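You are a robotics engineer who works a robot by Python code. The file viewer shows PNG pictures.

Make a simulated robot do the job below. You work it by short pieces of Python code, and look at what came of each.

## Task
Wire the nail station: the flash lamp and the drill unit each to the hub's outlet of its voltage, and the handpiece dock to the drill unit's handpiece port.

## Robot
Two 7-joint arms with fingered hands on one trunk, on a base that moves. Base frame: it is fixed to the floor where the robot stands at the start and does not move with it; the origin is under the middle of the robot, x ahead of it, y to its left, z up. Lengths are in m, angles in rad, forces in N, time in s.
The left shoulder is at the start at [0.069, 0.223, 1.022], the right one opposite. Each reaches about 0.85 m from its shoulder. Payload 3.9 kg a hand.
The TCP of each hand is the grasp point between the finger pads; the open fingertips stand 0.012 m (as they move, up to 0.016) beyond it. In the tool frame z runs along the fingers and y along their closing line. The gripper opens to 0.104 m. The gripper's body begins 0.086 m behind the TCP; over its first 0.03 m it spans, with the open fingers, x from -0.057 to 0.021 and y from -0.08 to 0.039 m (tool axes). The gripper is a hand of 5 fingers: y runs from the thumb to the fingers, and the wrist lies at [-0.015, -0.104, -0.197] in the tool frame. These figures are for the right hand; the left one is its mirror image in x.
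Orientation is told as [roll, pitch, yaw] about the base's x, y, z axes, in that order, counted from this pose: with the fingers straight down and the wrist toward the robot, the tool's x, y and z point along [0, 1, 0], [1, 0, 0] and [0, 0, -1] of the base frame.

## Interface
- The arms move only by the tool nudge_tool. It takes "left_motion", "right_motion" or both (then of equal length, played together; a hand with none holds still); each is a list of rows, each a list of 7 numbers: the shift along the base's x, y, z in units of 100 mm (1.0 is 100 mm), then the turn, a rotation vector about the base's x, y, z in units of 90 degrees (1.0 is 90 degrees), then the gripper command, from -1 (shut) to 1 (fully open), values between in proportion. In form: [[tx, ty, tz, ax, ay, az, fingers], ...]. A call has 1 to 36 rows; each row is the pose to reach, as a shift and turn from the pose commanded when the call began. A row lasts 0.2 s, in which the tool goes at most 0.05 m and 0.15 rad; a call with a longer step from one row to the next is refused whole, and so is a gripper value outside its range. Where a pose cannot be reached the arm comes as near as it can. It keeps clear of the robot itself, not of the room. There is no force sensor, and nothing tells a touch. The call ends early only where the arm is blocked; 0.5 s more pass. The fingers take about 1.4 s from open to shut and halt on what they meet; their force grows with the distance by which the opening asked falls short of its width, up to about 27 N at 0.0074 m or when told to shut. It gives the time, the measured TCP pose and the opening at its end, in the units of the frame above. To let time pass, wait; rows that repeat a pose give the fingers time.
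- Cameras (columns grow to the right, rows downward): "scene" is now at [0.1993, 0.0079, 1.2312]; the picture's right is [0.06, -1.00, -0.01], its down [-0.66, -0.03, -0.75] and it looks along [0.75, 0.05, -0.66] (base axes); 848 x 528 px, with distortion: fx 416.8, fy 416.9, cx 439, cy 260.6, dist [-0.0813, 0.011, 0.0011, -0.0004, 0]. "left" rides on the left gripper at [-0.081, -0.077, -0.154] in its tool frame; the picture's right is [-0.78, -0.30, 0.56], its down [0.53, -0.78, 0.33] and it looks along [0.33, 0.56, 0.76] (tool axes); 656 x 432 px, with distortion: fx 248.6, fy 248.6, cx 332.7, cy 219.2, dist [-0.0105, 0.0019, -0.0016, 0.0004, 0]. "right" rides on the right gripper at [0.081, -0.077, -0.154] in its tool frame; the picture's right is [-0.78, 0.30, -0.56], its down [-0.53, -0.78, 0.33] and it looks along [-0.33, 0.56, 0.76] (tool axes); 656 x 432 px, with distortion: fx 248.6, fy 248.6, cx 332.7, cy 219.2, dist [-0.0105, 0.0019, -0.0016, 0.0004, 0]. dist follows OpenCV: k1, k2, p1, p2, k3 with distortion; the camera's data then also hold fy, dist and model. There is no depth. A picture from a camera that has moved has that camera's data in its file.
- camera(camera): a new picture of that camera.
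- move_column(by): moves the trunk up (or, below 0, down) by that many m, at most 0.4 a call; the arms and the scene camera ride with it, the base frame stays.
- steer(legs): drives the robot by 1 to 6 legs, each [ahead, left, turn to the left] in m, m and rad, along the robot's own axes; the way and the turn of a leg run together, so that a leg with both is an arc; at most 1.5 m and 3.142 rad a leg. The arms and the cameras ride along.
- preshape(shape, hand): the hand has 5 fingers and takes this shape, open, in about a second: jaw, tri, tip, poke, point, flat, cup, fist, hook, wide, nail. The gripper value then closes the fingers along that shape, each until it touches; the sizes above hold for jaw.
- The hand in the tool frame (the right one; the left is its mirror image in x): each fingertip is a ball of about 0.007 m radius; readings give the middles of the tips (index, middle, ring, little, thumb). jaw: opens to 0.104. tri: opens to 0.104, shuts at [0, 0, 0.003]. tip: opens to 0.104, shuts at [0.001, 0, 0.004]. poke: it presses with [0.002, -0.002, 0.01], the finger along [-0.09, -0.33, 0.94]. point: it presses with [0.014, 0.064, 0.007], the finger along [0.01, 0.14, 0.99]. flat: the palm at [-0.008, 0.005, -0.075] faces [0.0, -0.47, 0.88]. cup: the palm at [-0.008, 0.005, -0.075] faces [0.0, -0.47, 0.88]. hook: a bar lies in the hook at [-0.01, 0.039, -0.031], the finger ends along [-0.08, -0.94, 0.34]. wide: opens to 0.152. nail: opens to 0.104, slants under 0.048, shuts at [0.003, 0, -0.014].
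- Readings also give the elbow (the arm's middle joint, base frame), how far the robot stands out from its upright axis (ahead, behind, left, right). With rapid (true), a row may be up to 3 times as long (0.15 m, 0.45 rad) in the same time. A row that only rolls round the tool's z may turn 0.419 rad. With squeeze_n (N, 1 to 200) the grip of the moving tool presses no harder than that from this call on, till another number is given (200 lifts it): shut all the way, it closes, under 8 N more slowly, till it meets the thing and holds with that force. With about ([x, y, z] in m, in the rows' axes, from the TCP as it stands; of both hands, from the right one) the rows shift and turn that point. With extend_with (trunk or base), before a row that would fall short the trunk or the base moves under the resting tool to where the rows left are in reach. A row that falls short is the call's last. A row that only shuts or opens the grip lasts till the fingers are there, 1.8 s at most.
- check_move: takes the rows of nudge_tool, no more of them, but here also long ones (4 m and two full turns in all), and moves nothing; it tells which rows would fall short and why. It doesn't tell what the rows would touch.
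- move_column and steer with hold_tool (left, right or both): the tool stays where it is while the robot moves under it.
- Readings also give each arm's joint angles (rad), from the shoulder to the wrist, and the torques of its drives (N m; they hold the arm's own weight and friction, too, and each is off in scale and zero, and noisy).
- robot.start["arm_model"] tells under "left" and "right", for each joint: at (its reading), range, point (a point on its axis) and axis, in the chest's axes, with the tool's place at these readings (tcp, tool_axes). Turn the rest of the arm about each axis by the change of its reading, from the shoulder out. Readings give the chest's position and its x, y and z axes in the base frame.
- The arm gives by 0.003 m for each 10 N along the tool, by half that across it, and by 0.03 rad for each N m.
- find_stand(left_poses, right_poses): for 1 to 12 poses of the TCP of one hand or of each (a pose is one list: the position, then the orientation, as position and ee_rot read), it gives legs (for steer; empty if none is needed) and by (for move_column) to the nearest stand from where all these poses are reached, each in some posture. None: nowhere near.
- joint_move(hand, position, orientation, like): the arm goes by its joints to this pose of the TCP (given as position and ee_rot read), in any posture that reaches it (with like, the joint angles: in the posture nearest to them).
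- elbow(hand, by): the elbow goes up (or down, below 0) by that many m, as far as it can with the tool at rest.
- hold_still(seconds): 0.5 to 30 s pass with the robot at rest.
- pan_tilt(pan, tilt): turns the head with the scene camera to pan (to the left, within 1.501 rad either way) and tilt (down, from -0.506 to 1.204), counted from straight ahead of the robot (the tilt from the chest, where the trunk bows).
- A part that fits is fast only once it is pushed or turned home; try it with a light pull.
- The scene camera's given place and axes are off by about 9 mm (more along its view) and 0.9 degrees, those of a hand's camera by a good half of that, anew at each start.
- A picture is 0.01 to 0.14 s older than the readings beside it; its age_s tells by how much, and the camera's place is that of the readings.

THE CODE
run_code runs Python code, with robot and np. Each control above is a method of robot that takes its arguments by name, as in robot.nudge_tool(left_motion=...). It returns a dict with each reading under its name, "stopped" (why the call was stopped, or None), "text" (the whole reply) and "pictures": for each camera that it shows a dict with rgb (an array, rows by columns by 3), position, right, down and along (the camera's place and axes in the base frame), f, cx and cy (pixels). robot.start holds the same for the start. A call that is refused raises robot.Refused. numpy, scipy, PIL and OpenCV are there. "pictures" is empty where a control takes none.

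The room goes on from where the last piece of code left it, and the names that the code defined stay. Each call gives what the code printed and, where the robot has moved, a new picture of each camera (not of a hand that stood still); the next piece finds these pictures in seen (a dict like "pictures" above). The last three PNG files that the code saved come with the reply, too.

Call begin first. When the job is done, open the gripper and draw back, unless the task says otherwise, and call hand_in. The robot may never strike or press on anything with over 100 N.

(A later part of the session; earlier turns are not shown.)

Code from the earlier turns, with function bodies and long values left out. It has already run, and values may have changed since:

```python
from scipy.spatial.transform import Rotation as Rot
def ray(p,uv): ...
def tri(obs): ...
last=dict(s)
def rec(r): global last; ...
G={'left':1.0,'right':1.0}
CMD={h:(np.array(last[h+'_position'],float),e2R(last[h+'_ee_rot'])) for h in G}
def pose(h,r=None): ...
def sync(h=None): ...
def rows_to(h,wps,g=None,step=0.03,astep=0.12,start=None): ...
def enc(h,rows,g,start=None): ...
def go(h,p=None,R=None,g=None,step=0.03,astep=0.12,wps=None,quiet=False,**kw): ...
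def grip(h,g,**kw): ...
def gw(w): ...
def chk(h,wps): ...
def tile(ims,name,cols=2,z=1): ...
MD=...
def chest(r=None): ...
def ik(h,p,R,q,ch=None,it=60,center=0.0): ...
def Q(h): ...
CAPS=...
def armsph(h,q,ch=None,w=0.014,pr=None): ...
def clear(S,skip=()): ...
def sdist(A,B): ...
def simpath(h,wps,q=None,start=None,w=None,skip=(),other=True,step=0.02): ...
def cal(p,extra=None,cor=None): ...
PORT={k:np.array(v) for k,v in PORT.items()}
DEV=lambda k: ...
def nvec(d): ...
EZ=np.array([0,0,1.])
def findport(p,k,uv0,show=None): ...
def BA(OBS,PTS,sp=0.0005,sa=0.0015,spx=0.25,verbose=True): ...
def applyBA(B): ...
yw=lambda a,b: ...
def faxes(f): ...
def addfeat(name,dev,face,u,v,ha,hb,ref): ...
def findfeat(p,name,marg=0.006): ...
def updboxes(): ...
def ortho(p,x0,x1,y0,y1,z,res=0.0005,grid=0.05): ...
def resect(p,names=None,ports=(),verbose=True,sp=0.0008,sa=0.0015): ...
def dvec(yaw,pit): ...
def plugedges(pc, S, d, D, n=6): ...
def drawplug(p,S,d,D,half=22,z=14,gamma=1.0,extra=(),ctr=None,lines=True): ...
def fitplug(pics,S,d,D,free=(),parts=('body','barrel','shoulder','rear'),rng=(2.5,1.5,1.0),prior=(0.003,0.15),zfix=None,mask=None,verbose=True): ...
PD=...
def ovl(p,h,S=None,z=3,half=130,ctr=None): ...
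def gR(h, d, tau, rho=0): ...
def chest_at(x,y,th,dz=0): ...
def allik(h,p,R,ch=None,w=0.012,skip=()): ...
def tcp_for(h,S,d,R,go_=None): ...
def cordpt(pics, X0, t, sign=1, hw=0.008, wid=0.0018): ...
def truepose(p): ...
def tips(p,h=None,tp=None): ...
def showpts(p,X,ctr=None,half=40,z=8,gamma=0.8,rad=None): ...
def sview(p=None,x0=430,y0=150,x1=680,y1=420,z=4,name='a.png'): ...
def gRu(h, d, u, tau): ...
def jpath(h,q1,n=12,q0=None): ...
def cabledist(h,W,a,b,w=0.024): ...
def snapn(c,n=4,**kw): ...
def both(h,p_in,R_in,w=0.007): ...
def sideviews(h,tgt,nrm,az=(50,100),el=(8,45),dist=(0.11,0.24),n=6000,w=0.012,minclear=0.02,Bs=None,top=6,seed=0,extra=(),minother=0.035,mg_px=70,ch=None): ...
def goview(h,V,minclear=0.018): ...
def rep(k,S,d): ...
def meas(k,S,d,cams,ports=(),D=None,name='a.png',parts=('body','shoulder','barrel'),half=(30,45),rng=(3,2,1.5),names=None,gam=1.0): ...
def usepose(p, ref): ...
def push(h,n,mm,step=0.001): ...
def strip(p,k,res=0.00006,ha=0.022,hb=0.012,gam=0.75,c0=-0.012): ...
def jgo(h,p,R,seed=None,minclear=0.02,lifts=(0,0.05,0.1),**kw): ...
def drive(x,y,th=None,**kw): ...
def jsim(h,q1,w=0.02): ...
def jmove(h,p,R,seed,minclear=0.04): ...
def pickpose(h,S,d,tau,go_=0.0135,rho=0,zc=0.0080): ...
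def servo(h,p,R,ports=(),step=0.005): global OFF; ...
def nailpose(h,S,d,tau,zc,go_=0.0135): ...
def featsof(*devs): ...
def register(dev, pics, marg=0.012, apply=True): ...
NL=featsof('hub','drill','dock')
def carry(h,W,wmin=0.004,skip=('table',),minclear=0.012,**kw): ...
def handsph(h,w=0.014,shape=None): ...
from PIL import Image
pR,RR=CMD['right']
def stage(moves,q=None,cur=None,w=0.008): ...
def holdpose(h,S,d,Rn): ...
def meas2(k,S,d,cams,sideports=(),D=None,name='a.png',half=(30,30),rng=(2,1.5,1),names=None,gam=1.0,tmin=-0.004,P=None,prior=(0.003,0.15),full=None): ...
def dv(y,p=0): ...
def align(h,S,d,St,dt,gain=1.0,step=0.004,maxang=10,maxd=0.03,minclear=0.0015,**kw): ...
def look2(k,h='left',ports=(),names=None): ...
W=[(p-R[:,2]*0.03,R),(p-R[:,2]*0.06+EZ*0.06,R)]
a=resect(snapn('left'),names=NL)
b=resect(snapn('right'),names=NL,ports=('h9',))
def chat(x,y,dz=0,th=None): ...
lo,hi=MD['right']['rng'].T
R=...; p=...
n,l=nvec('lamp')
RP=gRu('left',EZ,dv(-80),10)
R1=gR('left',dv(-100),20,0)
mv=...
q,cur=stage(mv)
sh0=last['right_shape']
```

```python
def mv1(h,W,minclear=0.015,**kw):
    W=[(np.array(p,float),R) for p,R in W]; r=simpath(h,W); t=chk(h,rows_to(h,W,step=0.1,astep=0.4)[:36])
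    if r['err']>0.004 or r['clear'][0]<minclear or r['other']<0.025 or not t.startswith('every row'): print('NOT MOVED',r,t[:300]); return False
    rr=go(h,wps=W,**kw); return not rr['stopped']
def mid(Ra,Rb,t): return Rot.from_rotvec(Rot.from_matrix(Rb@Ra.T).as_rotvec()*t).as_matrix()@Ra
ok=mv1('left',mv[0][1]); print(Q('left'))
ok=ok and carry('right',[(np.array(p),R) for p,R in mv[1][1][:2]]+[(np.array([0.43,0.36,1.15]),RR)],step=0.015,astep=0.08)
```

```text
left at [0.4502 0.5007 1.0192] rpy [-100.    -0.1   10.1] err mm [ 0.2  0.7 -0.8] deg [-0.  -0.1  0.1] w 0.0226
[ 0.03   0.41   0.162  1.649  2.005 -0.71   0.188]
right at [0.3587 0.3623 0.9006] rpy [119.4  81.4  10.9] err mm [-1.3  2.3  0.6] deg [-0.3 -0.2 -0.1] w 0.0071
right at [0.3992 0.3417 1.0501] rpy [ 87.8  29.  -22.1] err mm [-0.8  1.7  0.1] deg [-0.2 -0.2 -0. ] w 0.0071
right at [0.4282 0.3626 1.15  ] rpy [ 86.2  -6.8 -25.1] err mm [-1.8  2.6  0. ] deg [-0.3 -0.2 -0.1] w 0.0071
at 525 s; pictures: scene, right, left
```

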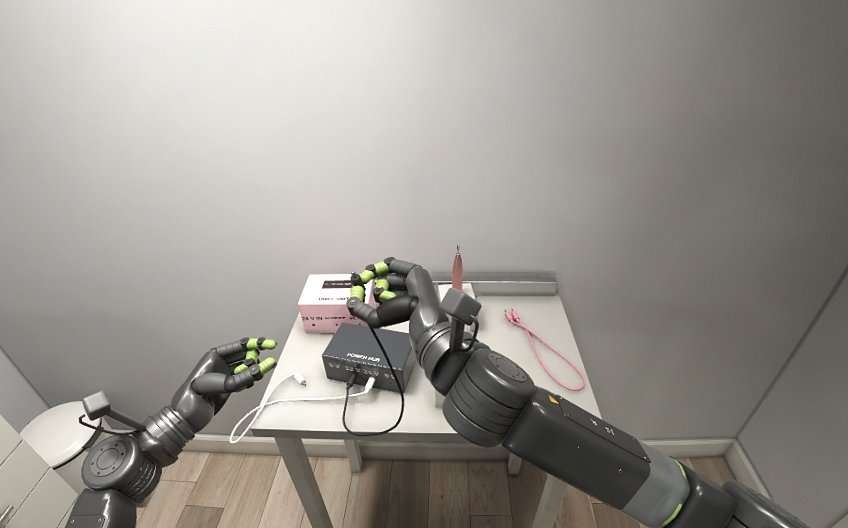

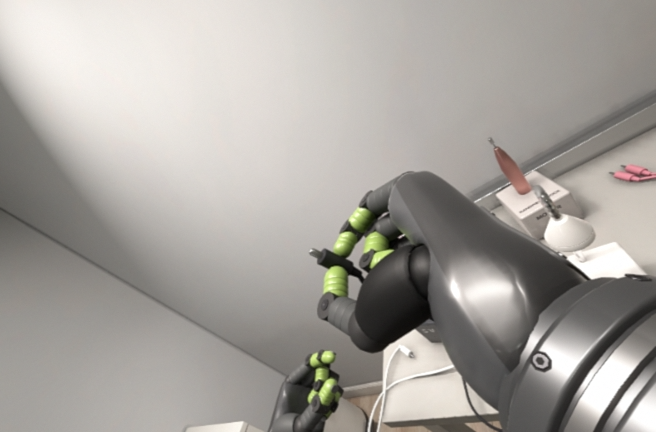

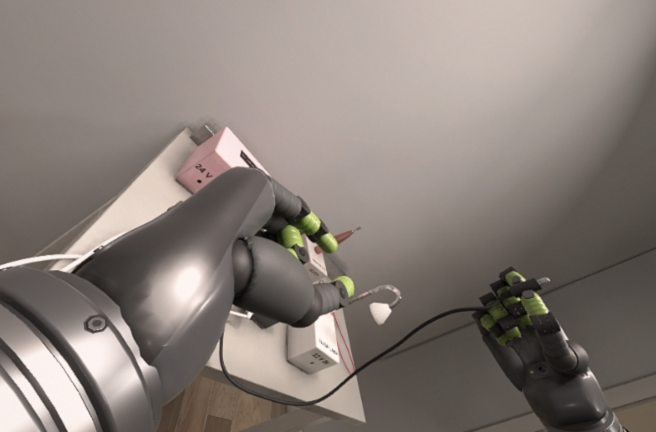

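```python
carry('right',[(np.array([0.42,0.37,1.205]),RR)],step=0.012)
rec(robot.hold_still(seconds=1.0))
a=resect(snapn('left'),names=NL); c=resect(snapn('scene'),names=NL)
Image.fromarray(a['rgb']).resize((1312,864),Image.LANCZOS).save('a.png'); Image.fromarray(c['rgb'][150:500,200:560]).resize((1080,1050),Image.LANCZOS).save('b.png')
```

```text
right at [0.4193 0.3711 1.2051] rpy [ 86.5  -6.6 -25.1] err mm [-0.7  1.1  0.1] deg [-0.  -0.1 -0.1] w 0.0071
resect 179 left 4 max px 0.31 TkA [ 0.1 -0.5 -1. ] [ 0.   -0.01  0.04]
resect 180 scene 7 max px 0.25 Tdhp [ 0.3  0.4 -0.5] [0.03 0.01 0.  ]
at 528 s; pictures: scene, right, a.png, b.png
```

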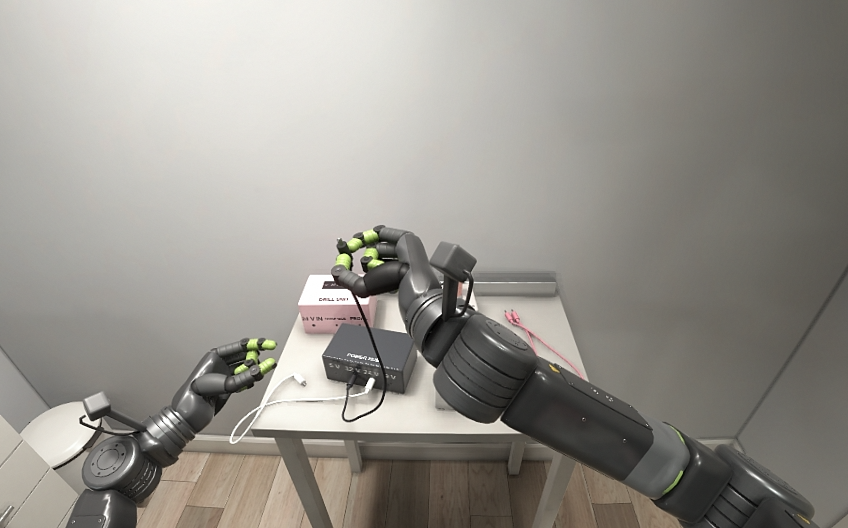

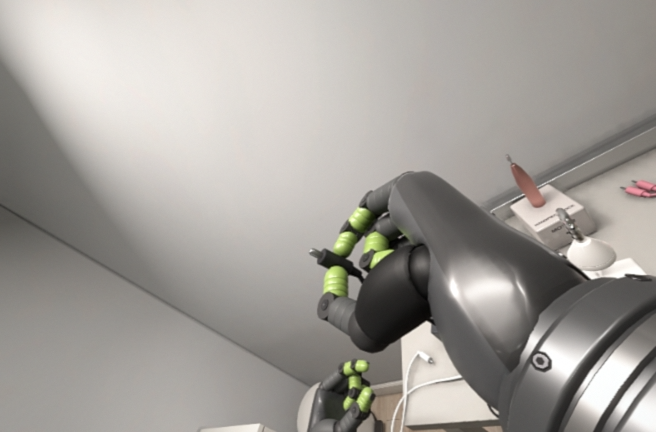

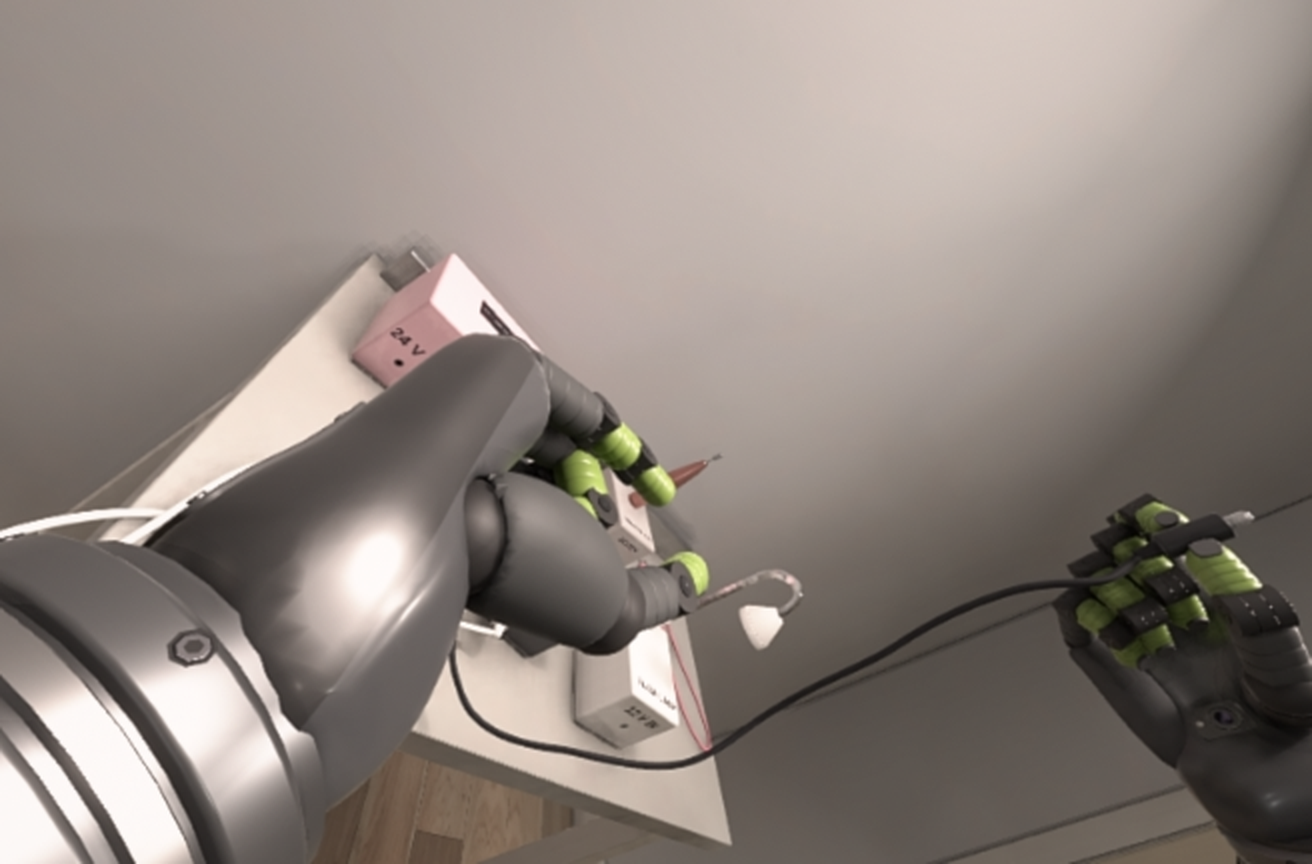

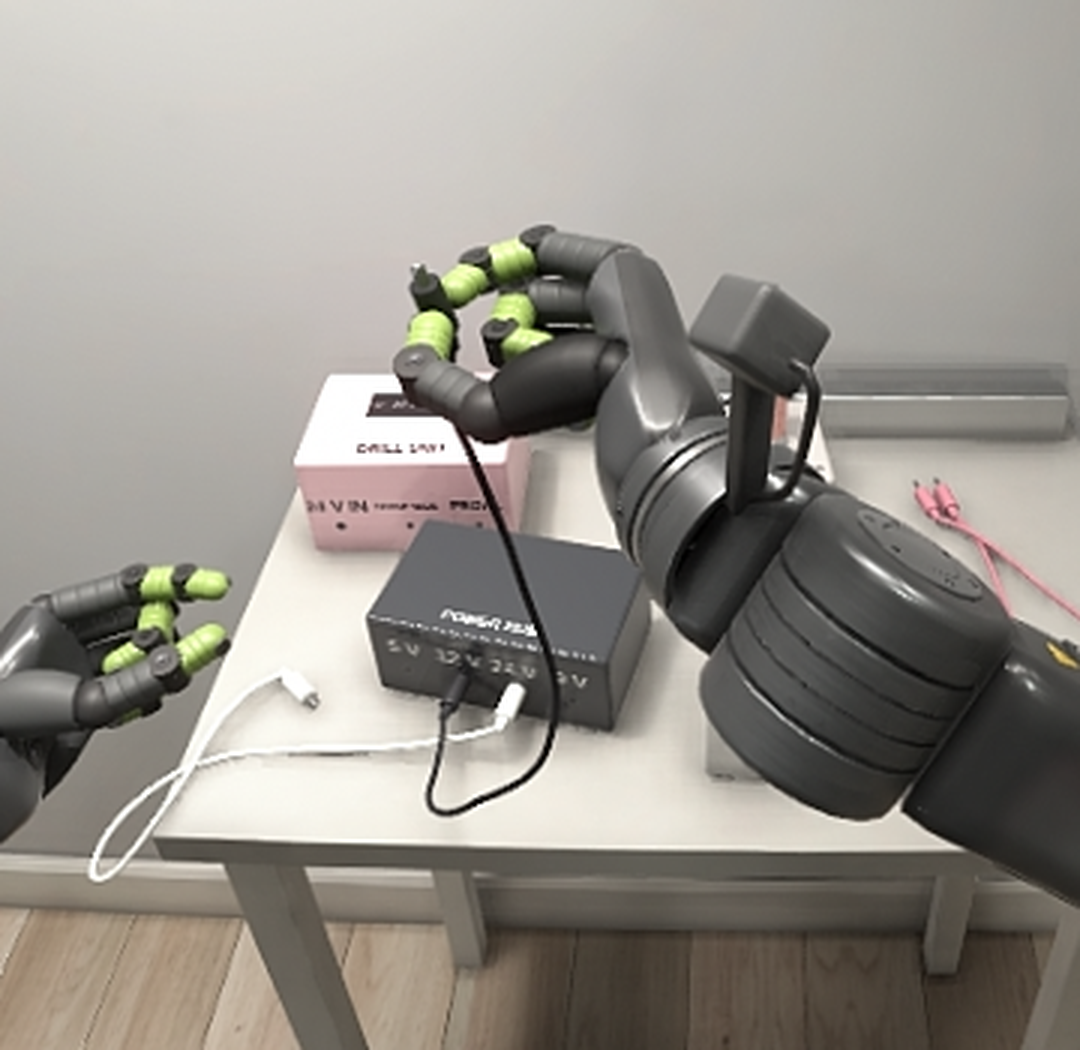

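```python
from scipy.interpolate import splprep,splev
def dense(pts,n=400):
    pts=np.array(pts,float); tck,_=splprep(pts.T,s=0,k=min(3,len(pts)-1)); return np.array(splev(np.linspace(0,1,n),tck)).T
def cord3d(pa,A,pb,B,n=40):
    A=dense(A,n); B=dense(B,600); ca,cb=cal(pa),cal(pb); RB=np.array([ray(cb,b)[1] for b in B]); ob=cb['position']; out=[]
    for a_ in A:
        o,v=ray(ca,a_); N=np.cross(v,ob-o); N/=np.linalg.norm(N); s=RB@N; j=np.where(s[:-1]*s[1:]<=0)[0]
        if len(j)==0: continue
        Xs=[tri([(ca,a_),(cb,B[k])])[0] for k in j]
        out.append(Xs[0] if not out else min(Xs,key=lambda X:np.linalg.norm(X-out[-1])))
    return np.array(out)
A=np.array([(1135,567),(1100,579),(1060,583),(1020,589),(970,605),(920,630),(870,661),(820,685),(770,712),(720,747),(670,765),(600,758)])/2-0.25
B=np.array([(460,425),(480,478),(510,548),(535,615),(552,680),(553,725),(542,763),(510,788),(470,806)])/3+[200,150]-0.33
C=cord3d(a,A,c,B); x,Rt=pose('right'); rear=x+Rt@np.array([-0.02,0,-0.017])
s=np.r_[0,np.cumsum(np.linalg.norm(np.diff(np.vstack([rear,C]),axis=0),axis=1))][1:]; print(np.c_[s,C].round(3))
```

```text
[[0.044 0.42  0.36  1.143]
 [0.05  0.422 0.36  1.137]
 [0.056 0.423 0.359 1.131]
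 [0.063 0.424 0.358 1.124]
 [0.07  0.424 0.357 1.117]
 [0.077 0.425 0.356 1.11 ]
 [0.084 0.425 0.354 1.103]
 [0.092 0.425 0.353 1.096]
 [0.1   0.424 0.351 1.089]
 [0.107 0.424 0.349 1.081]
 [0.115 0.423 0.348 1.073]
 [0.123 0.422 0.346 1.066]
 [0.131 0.421 0.344 1.058]
 [0.14  0.421 0.343 1.049]
 [0.148 0.421 0.342 1.041]
 [0.157 0.421 0.34  1.033]
 [0.165 0.421 0.339 1.024]
 [0.174 0.421 0.338 1.015]
 [0.183 0.42  0.337 1.007]
 [0.192 0.419 0.336 0.998]
 [0.201 0.418 0.335 0.989]
 [0.209 0.416 0.335 0.981]
 [0.218 0.414 0.336 0.972]
 [0.227 0.412 0.337 0.964]
 [0.235 0.411 0.338 0.956]
 [0.244 0.41  0.34  0.947]
 [0.252 0.409 0.343 0.939]
 [0.261 0.409 0.347 0.932]
 [0.27  0.41  0.352 0.925]
 [0.278 0.411 0.358 0.918]
 [0.287 0.413 0.364 0.912]
 [0.296 0.416 0.369 0.906]
 [0.304 0.42  0.372 0.899]]
at 528 s; pictures: none, as the robot has not moved
```

```python
Pc=C[14]; dc=C[11]-C[17]; dc/=np.linalg.norm(dc); uu=dv(-80)
RP=gRu('left',dc,uu,10); pp=tcp_for('left',Pc,dc,RP,0.0)
ok=mv1('left',[(pp-RP[:,2]*0.06,RP)]) and mv1('left',[(pp,RP)],step=0.01)
a=resect(snapn('left'),names=NL); c=resect(snapn('scene'),names=NL); tp=tips(a); print(tp.mean(0)-Pc)
def zoom(p,X,half=40,z=10,extra=(),gam=1.0): return drawplug(p,X,np.array([1.,0,0]),PD['big'],half,z,gamma=gam,extra=extra,ctr=X,lines=False)
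tile([zoom(a,Pc,65,6,list(tp)+list(C[8:20:2])),zoom(c,Pc,39,10,list(tp)+list(C[8:20:2]))],'a.png',2)
```

```text
left at [0.4071 0.3996 1.022 ] rpy [-108.5    3.     9.9] err mm [-2.3 -1.   1.1] deg [ 0.2  0.  -0.1] w 0.0226
left at [0.4182 0.3458 1.0386] rpy [-108.5    3.    10. ] err mm [-2.1  1.  -1.5] deg [ 0.2  0.  -0. ] w 0.0226
resect 181 left 9 max px 0.11 TdrD [ 0.3  0.5 -1.1] [ 0.03 -0.07 -0.03]
resect 182 scene 3 max px 0.18 Tdhp [-0. -0.  0.] [0.01 0.01 0.02]
[-0.003   0.0021 -0.001 ]
at 531 s; pictures: scene, left, a.png
```

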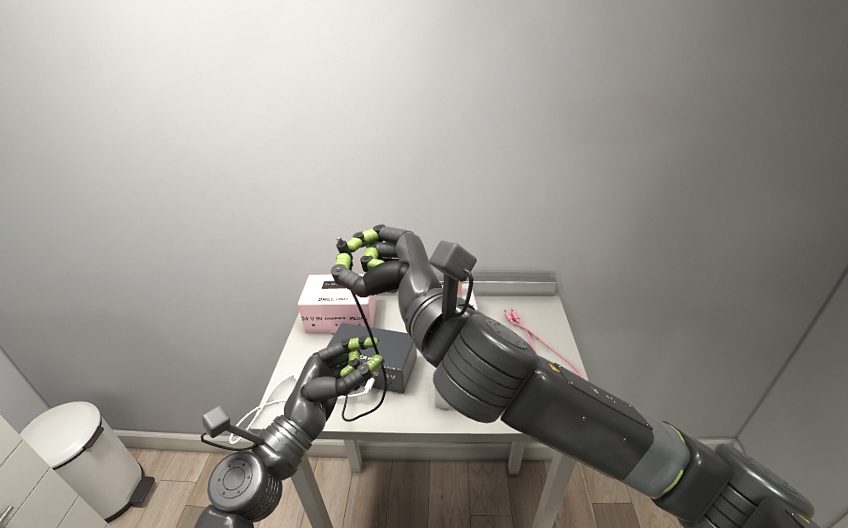

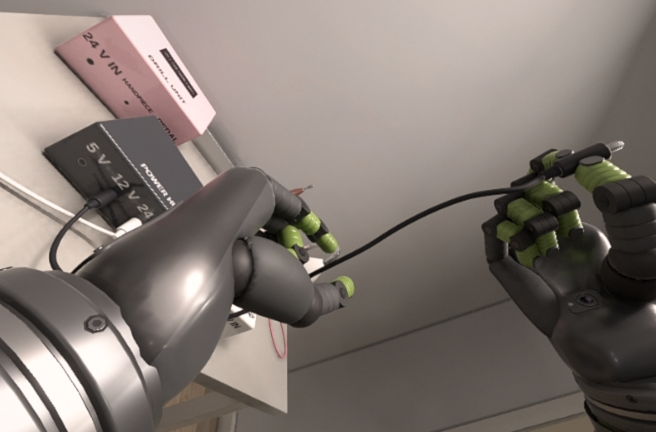

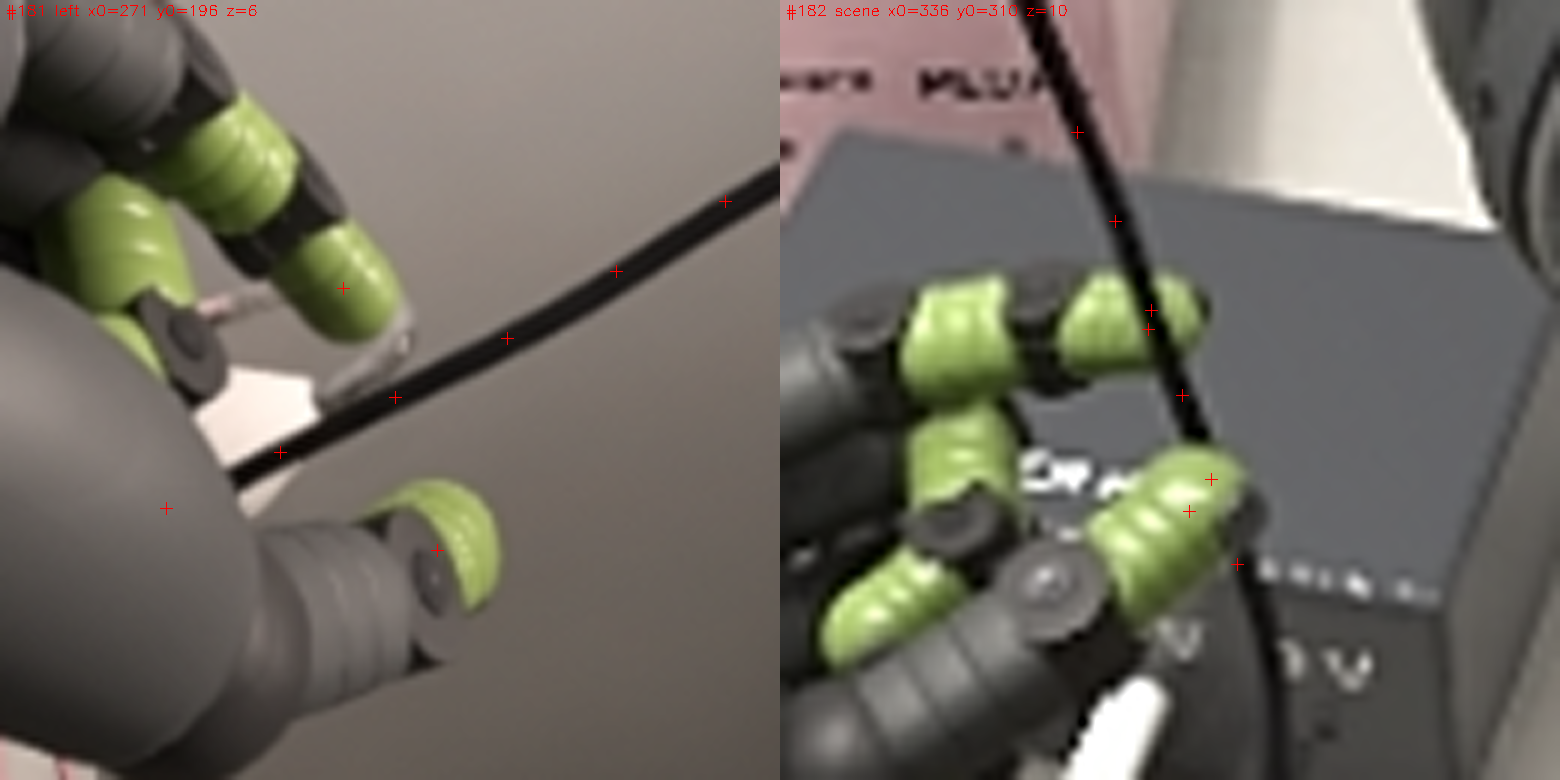

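```python
go('left',CMD['left'][0]+np.array([0.0025,-0.0035,0.0005]),step=0.003)
grip('left',gw(0.012),squeeze_n=10); grip('left',-1,squeeze_n=10); print(last['left_fingertips'])
a=resect(snapn('left'),names=NL); c=resect(snapn('scene'),names=NL); tp=tips(a); print(tp.mean(0)-Pc)
tile([zoom(a,Pc,39,10,list(tp)),zoom(c,Pc,39,10,list(tp))],'a.png',2)
```

```text
left at [0.4223 0.3421 1.0409] rpy [-108.5    3.2   10. ] err mm [-0.5  0.8  0.3] deg [0.2 0.1 0. ] w 0.0226
left at [0.4222 0.3421 1.0409] rpy [-108.5    3.2   10. ] err mm [-0.6  0.8  0.3] deg [0.2 0.1 0. ] w 0.0126
left at [0.4222 0.3421 1.0409] rpy [-108.5    3.2   10. ] err mm [-0.6  0.8  0.3] deg [0.2 0.1 0. ] w 0.0001
[[-0.002, 0.007, 0.0046], [0.0083, -0.0036, -0.0467], [0.0259, -0.0075, -0.0559], [0.0378, -0.0079, -0.0619], [0.0001, -0.0068, 0.0038]]
resect 183 left 9 max px 0.09 TdrA [ 0.5 -0.2  1. ] [ 0.07 -0.01 -0.11]
resect 184 scene 3 max px 0.17 Tdhp [-0. -0.  0.] [0.01 0.01 0.01]
[ 0.0013 -0.0024  0.0006]
at 535 s; pictures: scene, left, a.png
```

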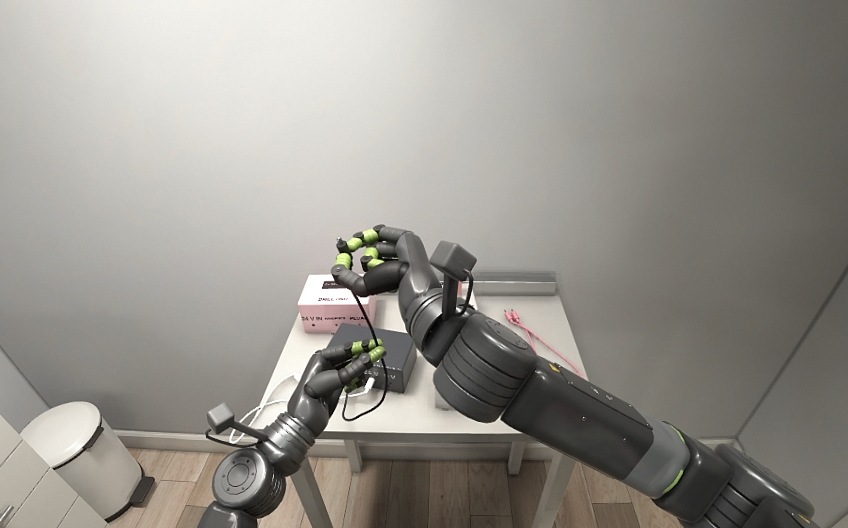

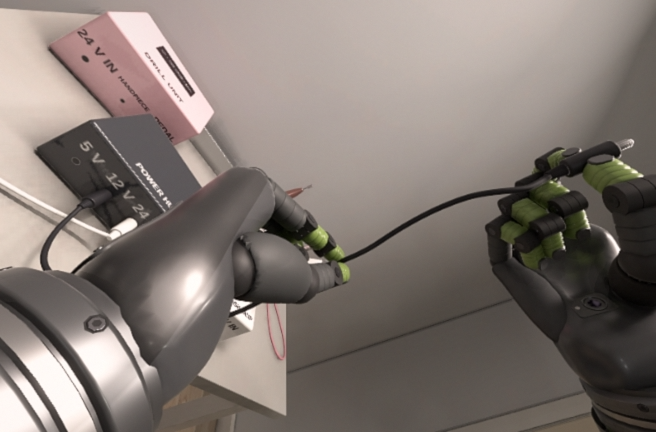

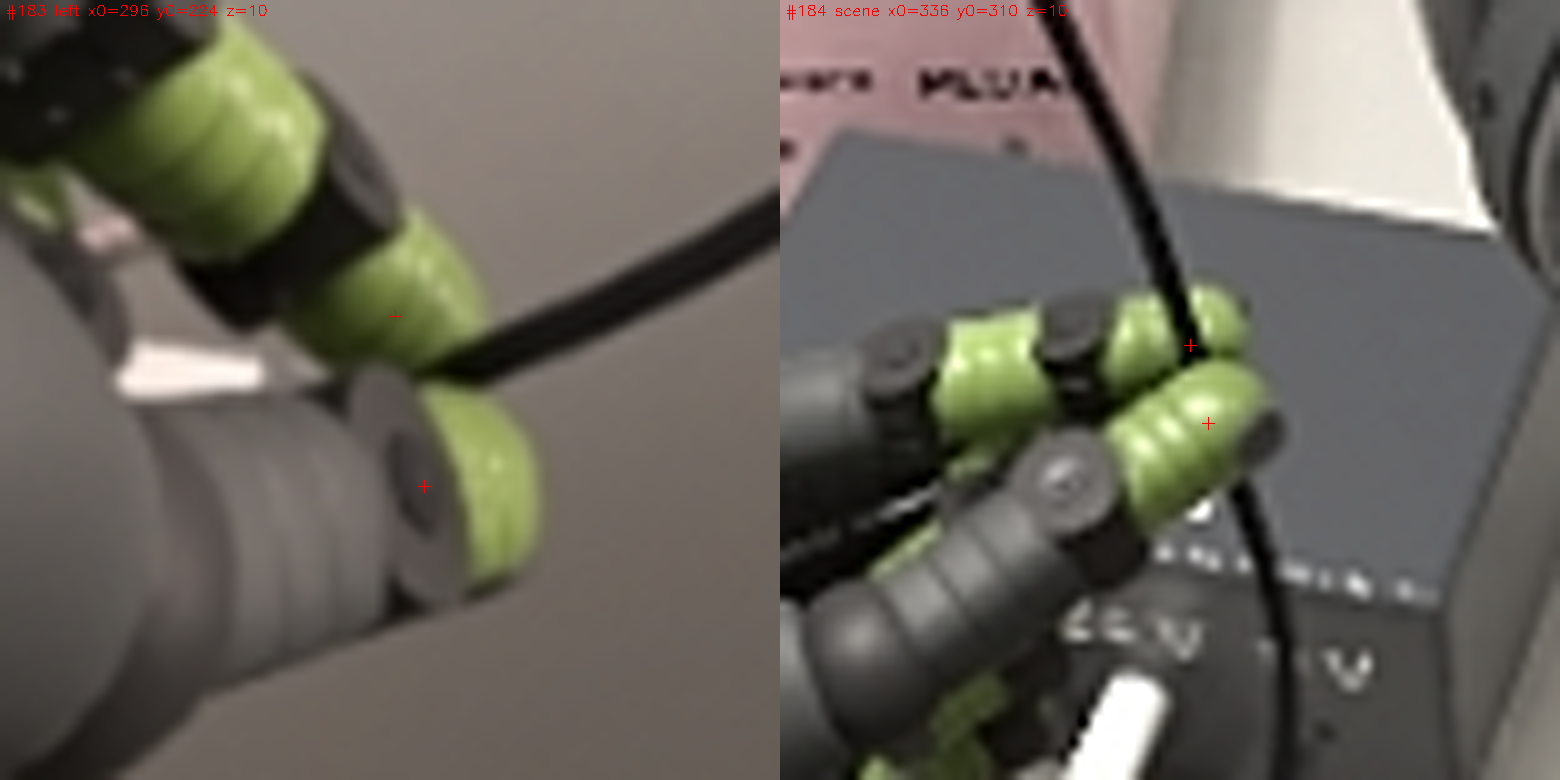

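```python
pL,RL=CMD['left']; pR=CMD['right'][0]
R1=gR('left',dv(-105,-10),15,0)
def two(WL,WR,w=0.008,n=8):
    # WL, WR equal-length waypoint lists -> dense rows + check
    rows={}; 
    for h,W in(('left',WL),('right',WR)):
        p0,R0_=CMD[h]; o=[]
        for p,R in W:
            p=np.array(p,float); o+=[(p0+(p-p0)*t,mid(R0_,R,t)) for t in np.arange(1,n+1)/n]; p0,R0_=p,R
        rows[h]=o
    q={h:Q(h) for h in G}; ch=chest(); we=0; c=(9,); od=9; sep=[]
    for i in range(len(rows['left'])):
        Ss={}
        for h in G:
            q[h],e=ik(h,*rows[h][i],q[h],ch,it=15,center=0.03); we=max(we,e); Ss[h]=armsph(h,q[h],ch,w,rows[h][i]); c=min(c,clear(Ss[h])+(h,i))
        od=min(od,sdist(Ss['left'],Ss['right'])); sep.append(np.linalg.norm(rows['left'][i][0]-rows['right'][i][0]))
    print('err',round(we,4),c,'other',round(od,3),'sep',np.round([min(sep),max(sep),sep[-1]],3),q['left'].round(2),q['right'].round(2))
    return rows,(we<0.003 and c[0]>0.015 and od>0.02)
def run2(rows,**kw):
    for i in range(0,len(rows['left']),36):
        r=rec(robot.nudge_tool(**{h+'_motion':enc(h,rows[h][i:i+36],G[h]) for h in G},**kw))
        for h in G: CMD[h]=rows[h][i:i+36][-1]
        if r['stopped']: print(r['text'][:300]); sync(); return False
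    for h in G: print(h,pose(h)[0],((pose(h)[0]-CMD[h][0])*1e3).round(1),last[h+'_grip_width'])
    return True
WL=[((0.42,0.345,1.04),mid(RL,R1,0.2)),((0.42,0.345,1.035),mid(RL,R1,0.55)),((0.42,0.34,1.03),R1)]
WR=[((0.41,0.28,1.18),RR),((0.385,0.22,1.10),RR),((0.37,0.22,0.97),RR)]
rows,ok=two(WL,WR,n=12); print(ok)
```

```text
err 0.0 (0.0928, 'shade', 13, 'right', 34) other 0.11 sep [0.13  0.164 0.143] [ 1.05  0.56 -0.96  1.94  0.73 -1.57  0.97] [ 0.09  0.49 -0.56  1.87  0.4  -0.07  1.5 ]
True
at 535 s; pictures: none, as the robot has not moved
```

```python
WR=[((0.415,0.31,1.18),RR),((0.395,0.265,1.11),RR),((0.385,0.262,1.02),RR)]
rows,ok=two(WL,WR,n=12)
off=RR@np.array([-0.022,0,-0.017]); print(np.round([np.linalg.norm(r[0]+off-l_[0]) for l_,r in zip(rows['left'],rows['right'])][::4],3))
if ok: run2(rows)
```

```text
err 0.0 (0.0842, 'shade', 13, 'right', 35) other 0.08 sep [0.085 0.164 0.086] [ 1.05  0.56 -0.96  1.94  0.73 -1.57  0.97] [ 0.15  0.35 -0.56  1.95  0.27 -0.28  1.56]
[0.142 0.135 0.131 0.128 0.118 0.114 0.113 0.105 0.104]
left [0.4197 0.3402 1.0311] [-0.3  0.2  1.1] 0.0001
right [0.3847 0.2629 1.0203] [-0.3  0.9  0.3] 0.0071
at 543 s; pictures: scene, right, left
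```

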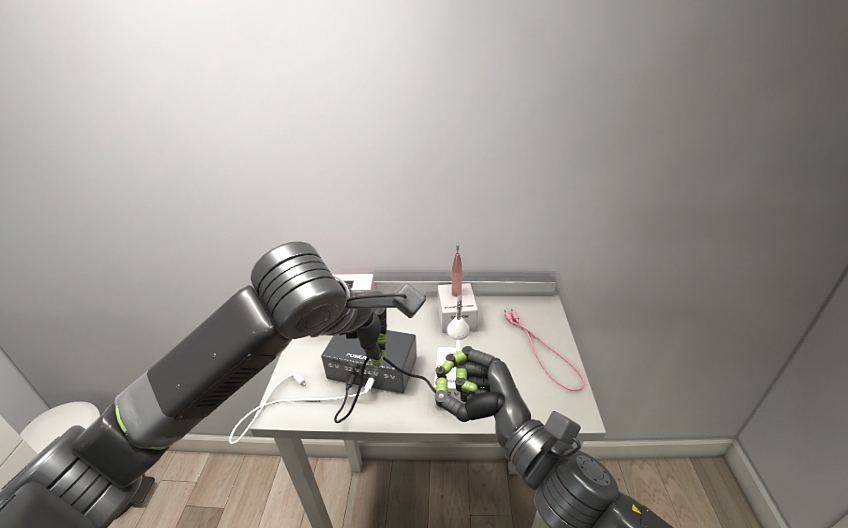

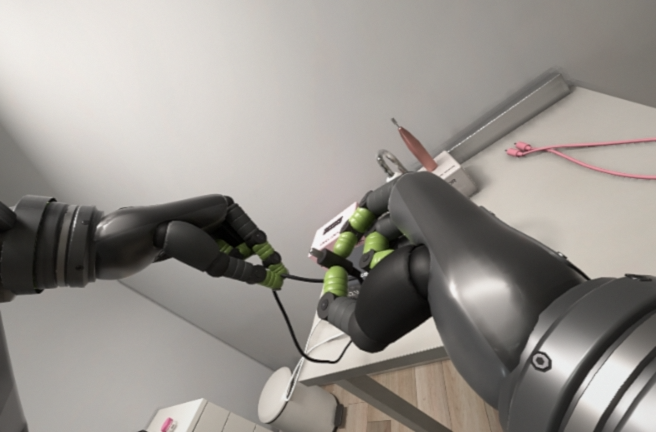

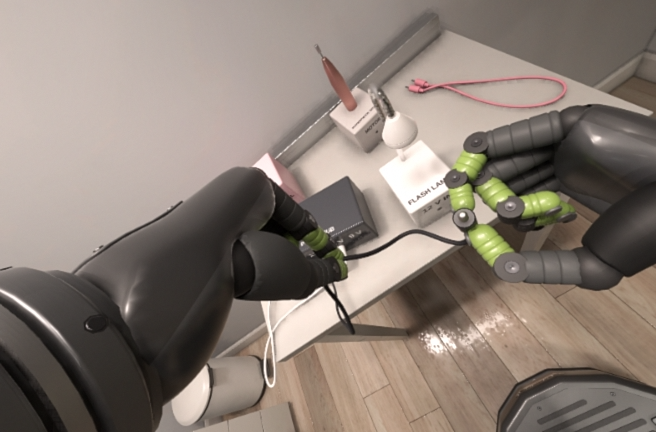

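```python
carry('right',[(np.array([0.385,0.268,0.975]),RR)])
grip('right',gw(0.035))
p,R=CMD['right']
mv1('right',[(p-R[:,2]*0.05+np.array([0,-0.03,-0.01]),R)],step=0.012)
rec(robot.hold_still(seconds=2.0))
```

```text
right at [0.3843 0.2697 0.976 ] rpy [ 86.5  -6.6 -25.1] err mm [-0.7  1.7  1. ] deg [ 0.  -0.2 -0.1] w 0.0071
right at [0.3843 0.2696 0.9762] rpy [ 86.5  -6.6 -25.1] err mm [-0.7  1.6  1.2] deg [ 0.  -0.2 -0.1] w 0.035
right at [0.3627 0.1938 0.9697] rpy [ 86.5  -6.6 -25.1] err mm [-0.9  0.9  1.6] deg [ 0.  -0.2 -0.1] w 0.035
at 550 s; pictures: scene, right
```

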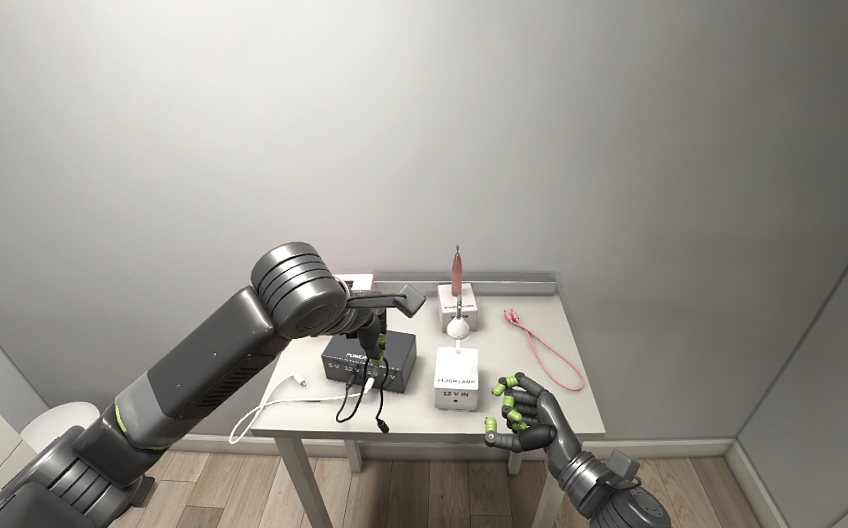

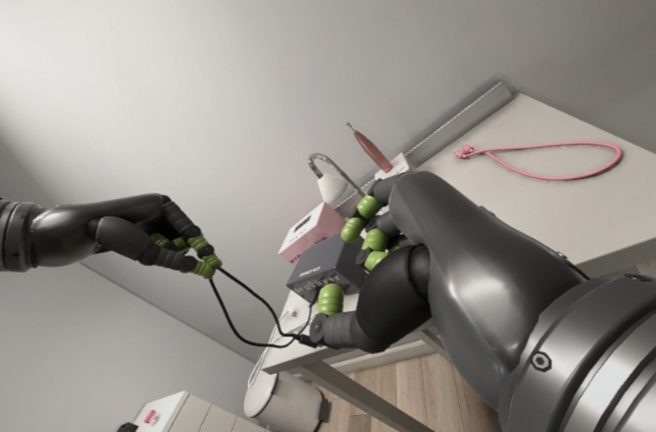

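```python
a=resect(snapn('left'),names=NL); c=resect(snapn('scene'),names=NL); b=resect(snapn('right'),names=NL); print(a['same'],c['same'])
X,r_=tri([(cal(c),np.array([383,427.])),(cal(b),np.array([308,341.]))]); print(X,r_)
tile([zoom(c,X,25,16),zoom(a,X,50,8),zoom(b,X,40,10)],'a.png',3)
```

```text
resect 185 left 3 max px 0.08 TkC [-0.3 -0.2  0.9] [-0.03 -0.02  0.02]
resect 186 scene 4 max px 0.19 Th9 [ 0.2 -0.   0. ] [ 0.    0.   -0.06]
resect 187 right 3 max px 0.02 Td24 [ 0.2 -0.1  0.1] [-0.01  0.03 -0.01]
[1.7677198603583257, 4.1268113896416745, 3.8305115646642576] [0.8203683354774156, 0.8191258099866591, 0.8186910377358491]
[0.4123 0.3447 0.8715] [array([ 0. , -0.1]), array([0. , 0.1])]
at 552 s; pictures: none, as the robot has not moved
```

View /tmp/a.png

```text
The path /tmp/a.png does not exist. Please provide a valid path.
```

```python
import os; print(os.getcwd())
tile([zoom(c,X,25,16),zoom(b,X,40,10)],'b.png',2)
sh0=last['right_shape']; last['right_shape']='tip'
n,l=nvec('lamp')
for phi in(-30,-20,-10,0):
    uu=dv(phi); Rg=gRu('right',-EZ,uu,34); pg=tcp_for('right',X-EZ*0.010,-EZ,Rg,0.014); print('phi',phi)
    stage([('right',[((0.33,0.15,0.95),CMD['right'][1]),((0.33,0.18,0.93),Rg)]),('right',[(pg-uu*0.06,Rg),(pg,Rg)])],w=0.03)
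    print(chk('right',rows_to('right',[(np.array((0.33,0.15,0.95)),CMD['right'][1]),(np.array((0.33,0.18,0.93)),Rg),(pg-uu*0.06,Rg),(pg,Rg)],step=0.1,astep=0.4))[:200])
last['right_shape']=sh0
```

```text
/workdir/runs/start0
phi -30
right [ 0.95  0.71 -1.63  2.23 -0.19 -1.22  0.28] 0.0 (0.1135, 'shade', 15, 0) 0.132 sep 0.209
right [ 0.75  0.12 -1.42  1.61 -0.28 -1.14  0.09] 0.0 (0.0735, 'table', 15, 13) 0.048 sep 0.153
every row is in reach
right fingertips at the last pose, as now bent (base frame): [[0.411, 0.375, 0.884], [0.377, 0.361, 0.911], [0.378, 0.358, 0.93], [0.379, 0.356, 0.944], [0.385, 0.332, 0.885]]
phi -20
right [ 1.05  0.81 -1.73  2.24 -0.18 -0.97  0.28] 0.0 (0.1135, 'shade', 15, 0) 0.132 sep 0.209
right [ 0.83  0.21 -1.49  1.67 -0.18 -0.97  0.06] 0.0 (0.0752, 'table', 15, 12) 0.063 sep 0.153
every row is in reach
right fingertips at the last pose, as now bent (base frame): [[0.406, 0.375, 0.884], [0.375, 0.355, 0.911], [0.376, 0.352, 0.93], [0.377, 0.35, 0.944], [0.387, 0.327, 0.885]]
phi -10
right [ 1.22  0.87 -1.89  2.22 -0.2  -0.72  0.33] 0.0 (0.1135, 'shade', 15, 0) 0.132 sep 0.209
right [ 0.92  0.3  -1.58  1.69 -0.09 -0.78  0.05] 0.0 (0.0771, 'table', 15, 12) 0.076 sep 0.153
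every row is in reach
right fingertips at the last pose, as now bent (base frame): [[0.401, 0.373, 0.884], [0.374, 0.349, 0.911], [0.376, 0.345, 0.93], [0.377, 0.344, 0.944], [0.391, 0.323, 0.885]]
phi 0
right [ 1.46  0.88 -2.14  2.17 -0.39 -0.49  0.55] 0.0 (0.1135, 'shade', 15, 0) 0.132 sep 0.209
right [ 1.09  0.35 -1.74  1.69 -0.05 -0.56  0.13] 0.0 (0.077, 'table', 12, 11) 0.087 sep 0.153
every row is in reach
right fingertips at the last pose, as now bent (base frame): [[0.397, 0.371, 0.884], [0.374, 0.342, 0.911], [0.376, 0.339, 0.93], [0.378, 0.338, 0.944], [0.395, 0.32, 0.885]]
at 552 s; pictures: scene, b.png
```

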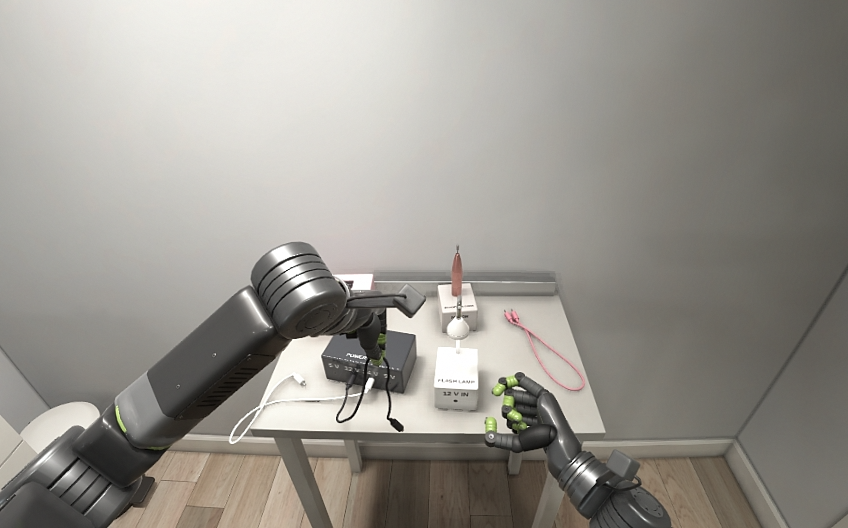

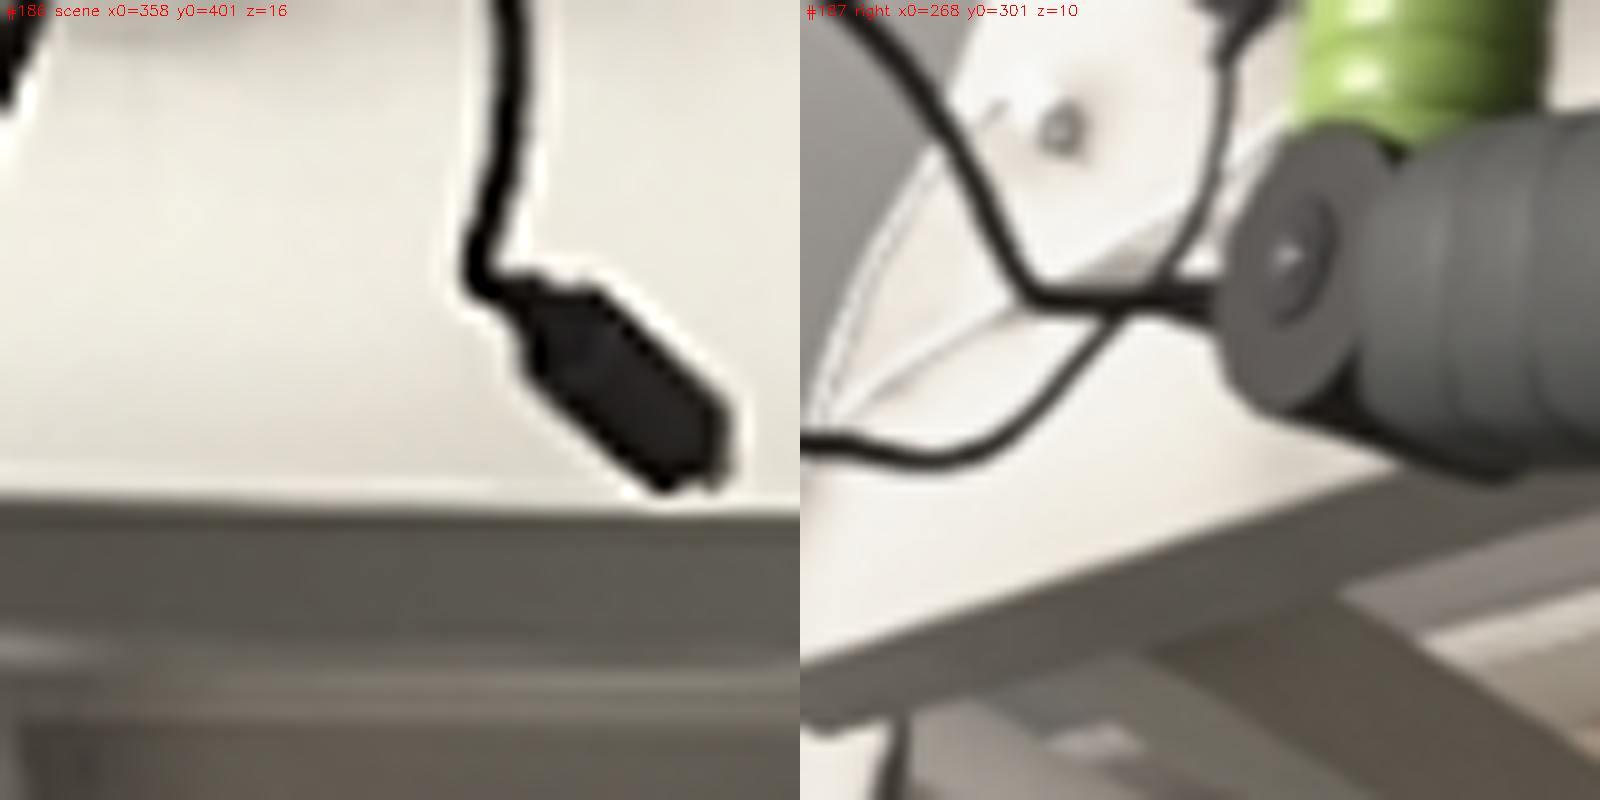

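```python
ok=mv1('right',[((0.33,0.15,0.95),CMD['right'][1])])
r=rec(robot.preshape(shape='tip',hand='right')); G['right']=1.0; print(r['right_grip_width'])
grip('right',gw(0.03))
uu=dv(-15); Rg=gRu('right',-EZ,uu,34)
ok=mv1('right',[((0.33,0.18,0.93),Rg),((0.335,0.27,0.89),Rg)]); print(Q('right'))
rec(robot.hold_still(seconds=6.0))
c=resect(snapn('scene'),names=NL); b=resect(snapn('right'),names=NL); print(b['same'],c['same'])
```

```text
right at [0.3284 0.1523 0.9512] rpy [ 86.5  -6.6 -25.1] err mm [-1.6  2.3  1.2] deg [ 0.  -0.2 -0.1] w 0.035
0.0927
right at [0.3284 0.1522 0.9513] rpy [ 86.5  -6.6 -25.1] err mm [-1.6  2.2  1.3] deg [ 0.  -0.2 -0.1] w 0.0306
right at [0.3354 0.2705 0.8907] rpy [-55.6   0.2  75.2] err mm [0.4 0.5 0.7] deg [-0.1  0.4  0.2] w 0.0306
[ 1.304  0.436 -2.11   2.068 -0.25  -1.077  0.632]
resect 188 scene 4 max px 0.1 Th12 [0.  0.  0.1] [-0.    0.01 -0.03]
resect 189 right 3 max px 0.18 Th9 [ 0.7 -0.2  0.6] [-0.01  0.01 -0.04]
[9.690104166666666, 8.411924119241192, 8.295530572493226] [0.8205738100343053, 0.8199968434343434, 0.8225816538021726]
at 569 s; pictures: scene, right
```

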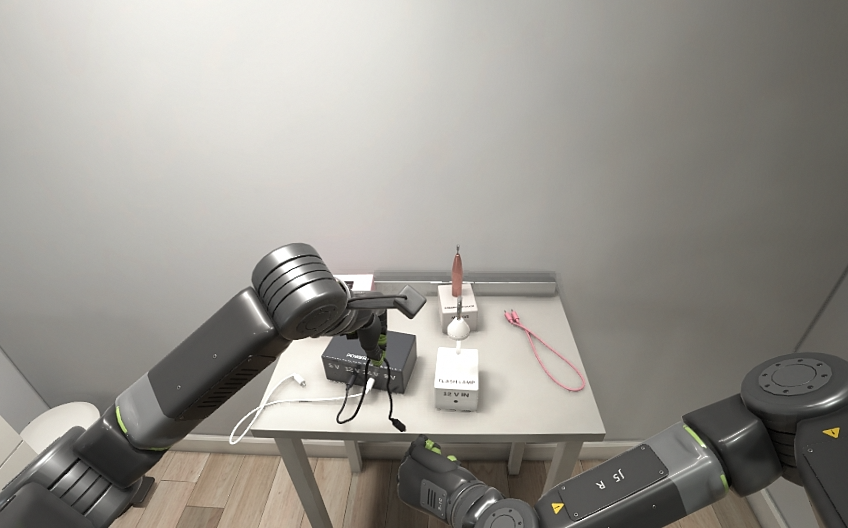

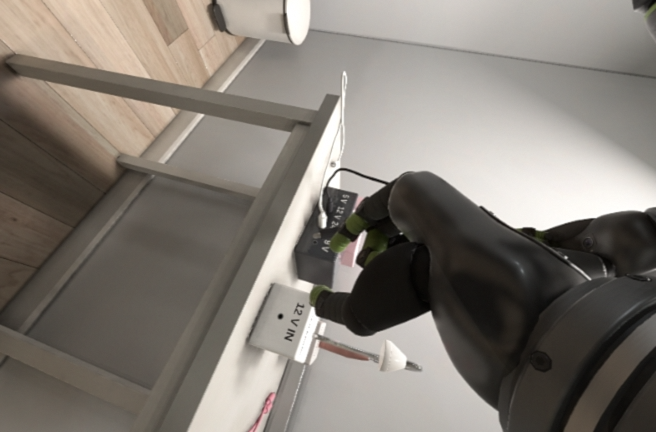

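```python
mv1('right',[((0.335,0.28,0.945),Rg)])
rec(robot.hold_still(seconds=1.0))
c=resect(snapn('scene'),names=NL); b=resect(snapn('right'),names=NL); print(b['same'],c['same'])
X=np.array([0.413,0.325,0.873])
tile([zoom(c,X,25,16),zoom(b,X,40,10)],'b.png',2)
```

```text
right at [0.334  0.2824 0.9468] rpy [-56.    0.2  75.2] err mm [-1.   2.4  1.8] deg [-0.2  0.   0.2] w 0.0306
resect 190 scene 4 max px 0.15 Th9 [ 0.1 -0.   0.2] [ 0.01  0.   -0.03]
resect 191 right 3 max px 0.14 Th5 [0.4 0.7 0.6] [-0.09  0.01 -0.03]
[4.75732671823246, 10.396891937669377, 1.1066343909966878] [0.8215103571088241, 0.8212512804936154, 0.8206400681341719]
at 571 s; pictures: scene, right, b.png
```

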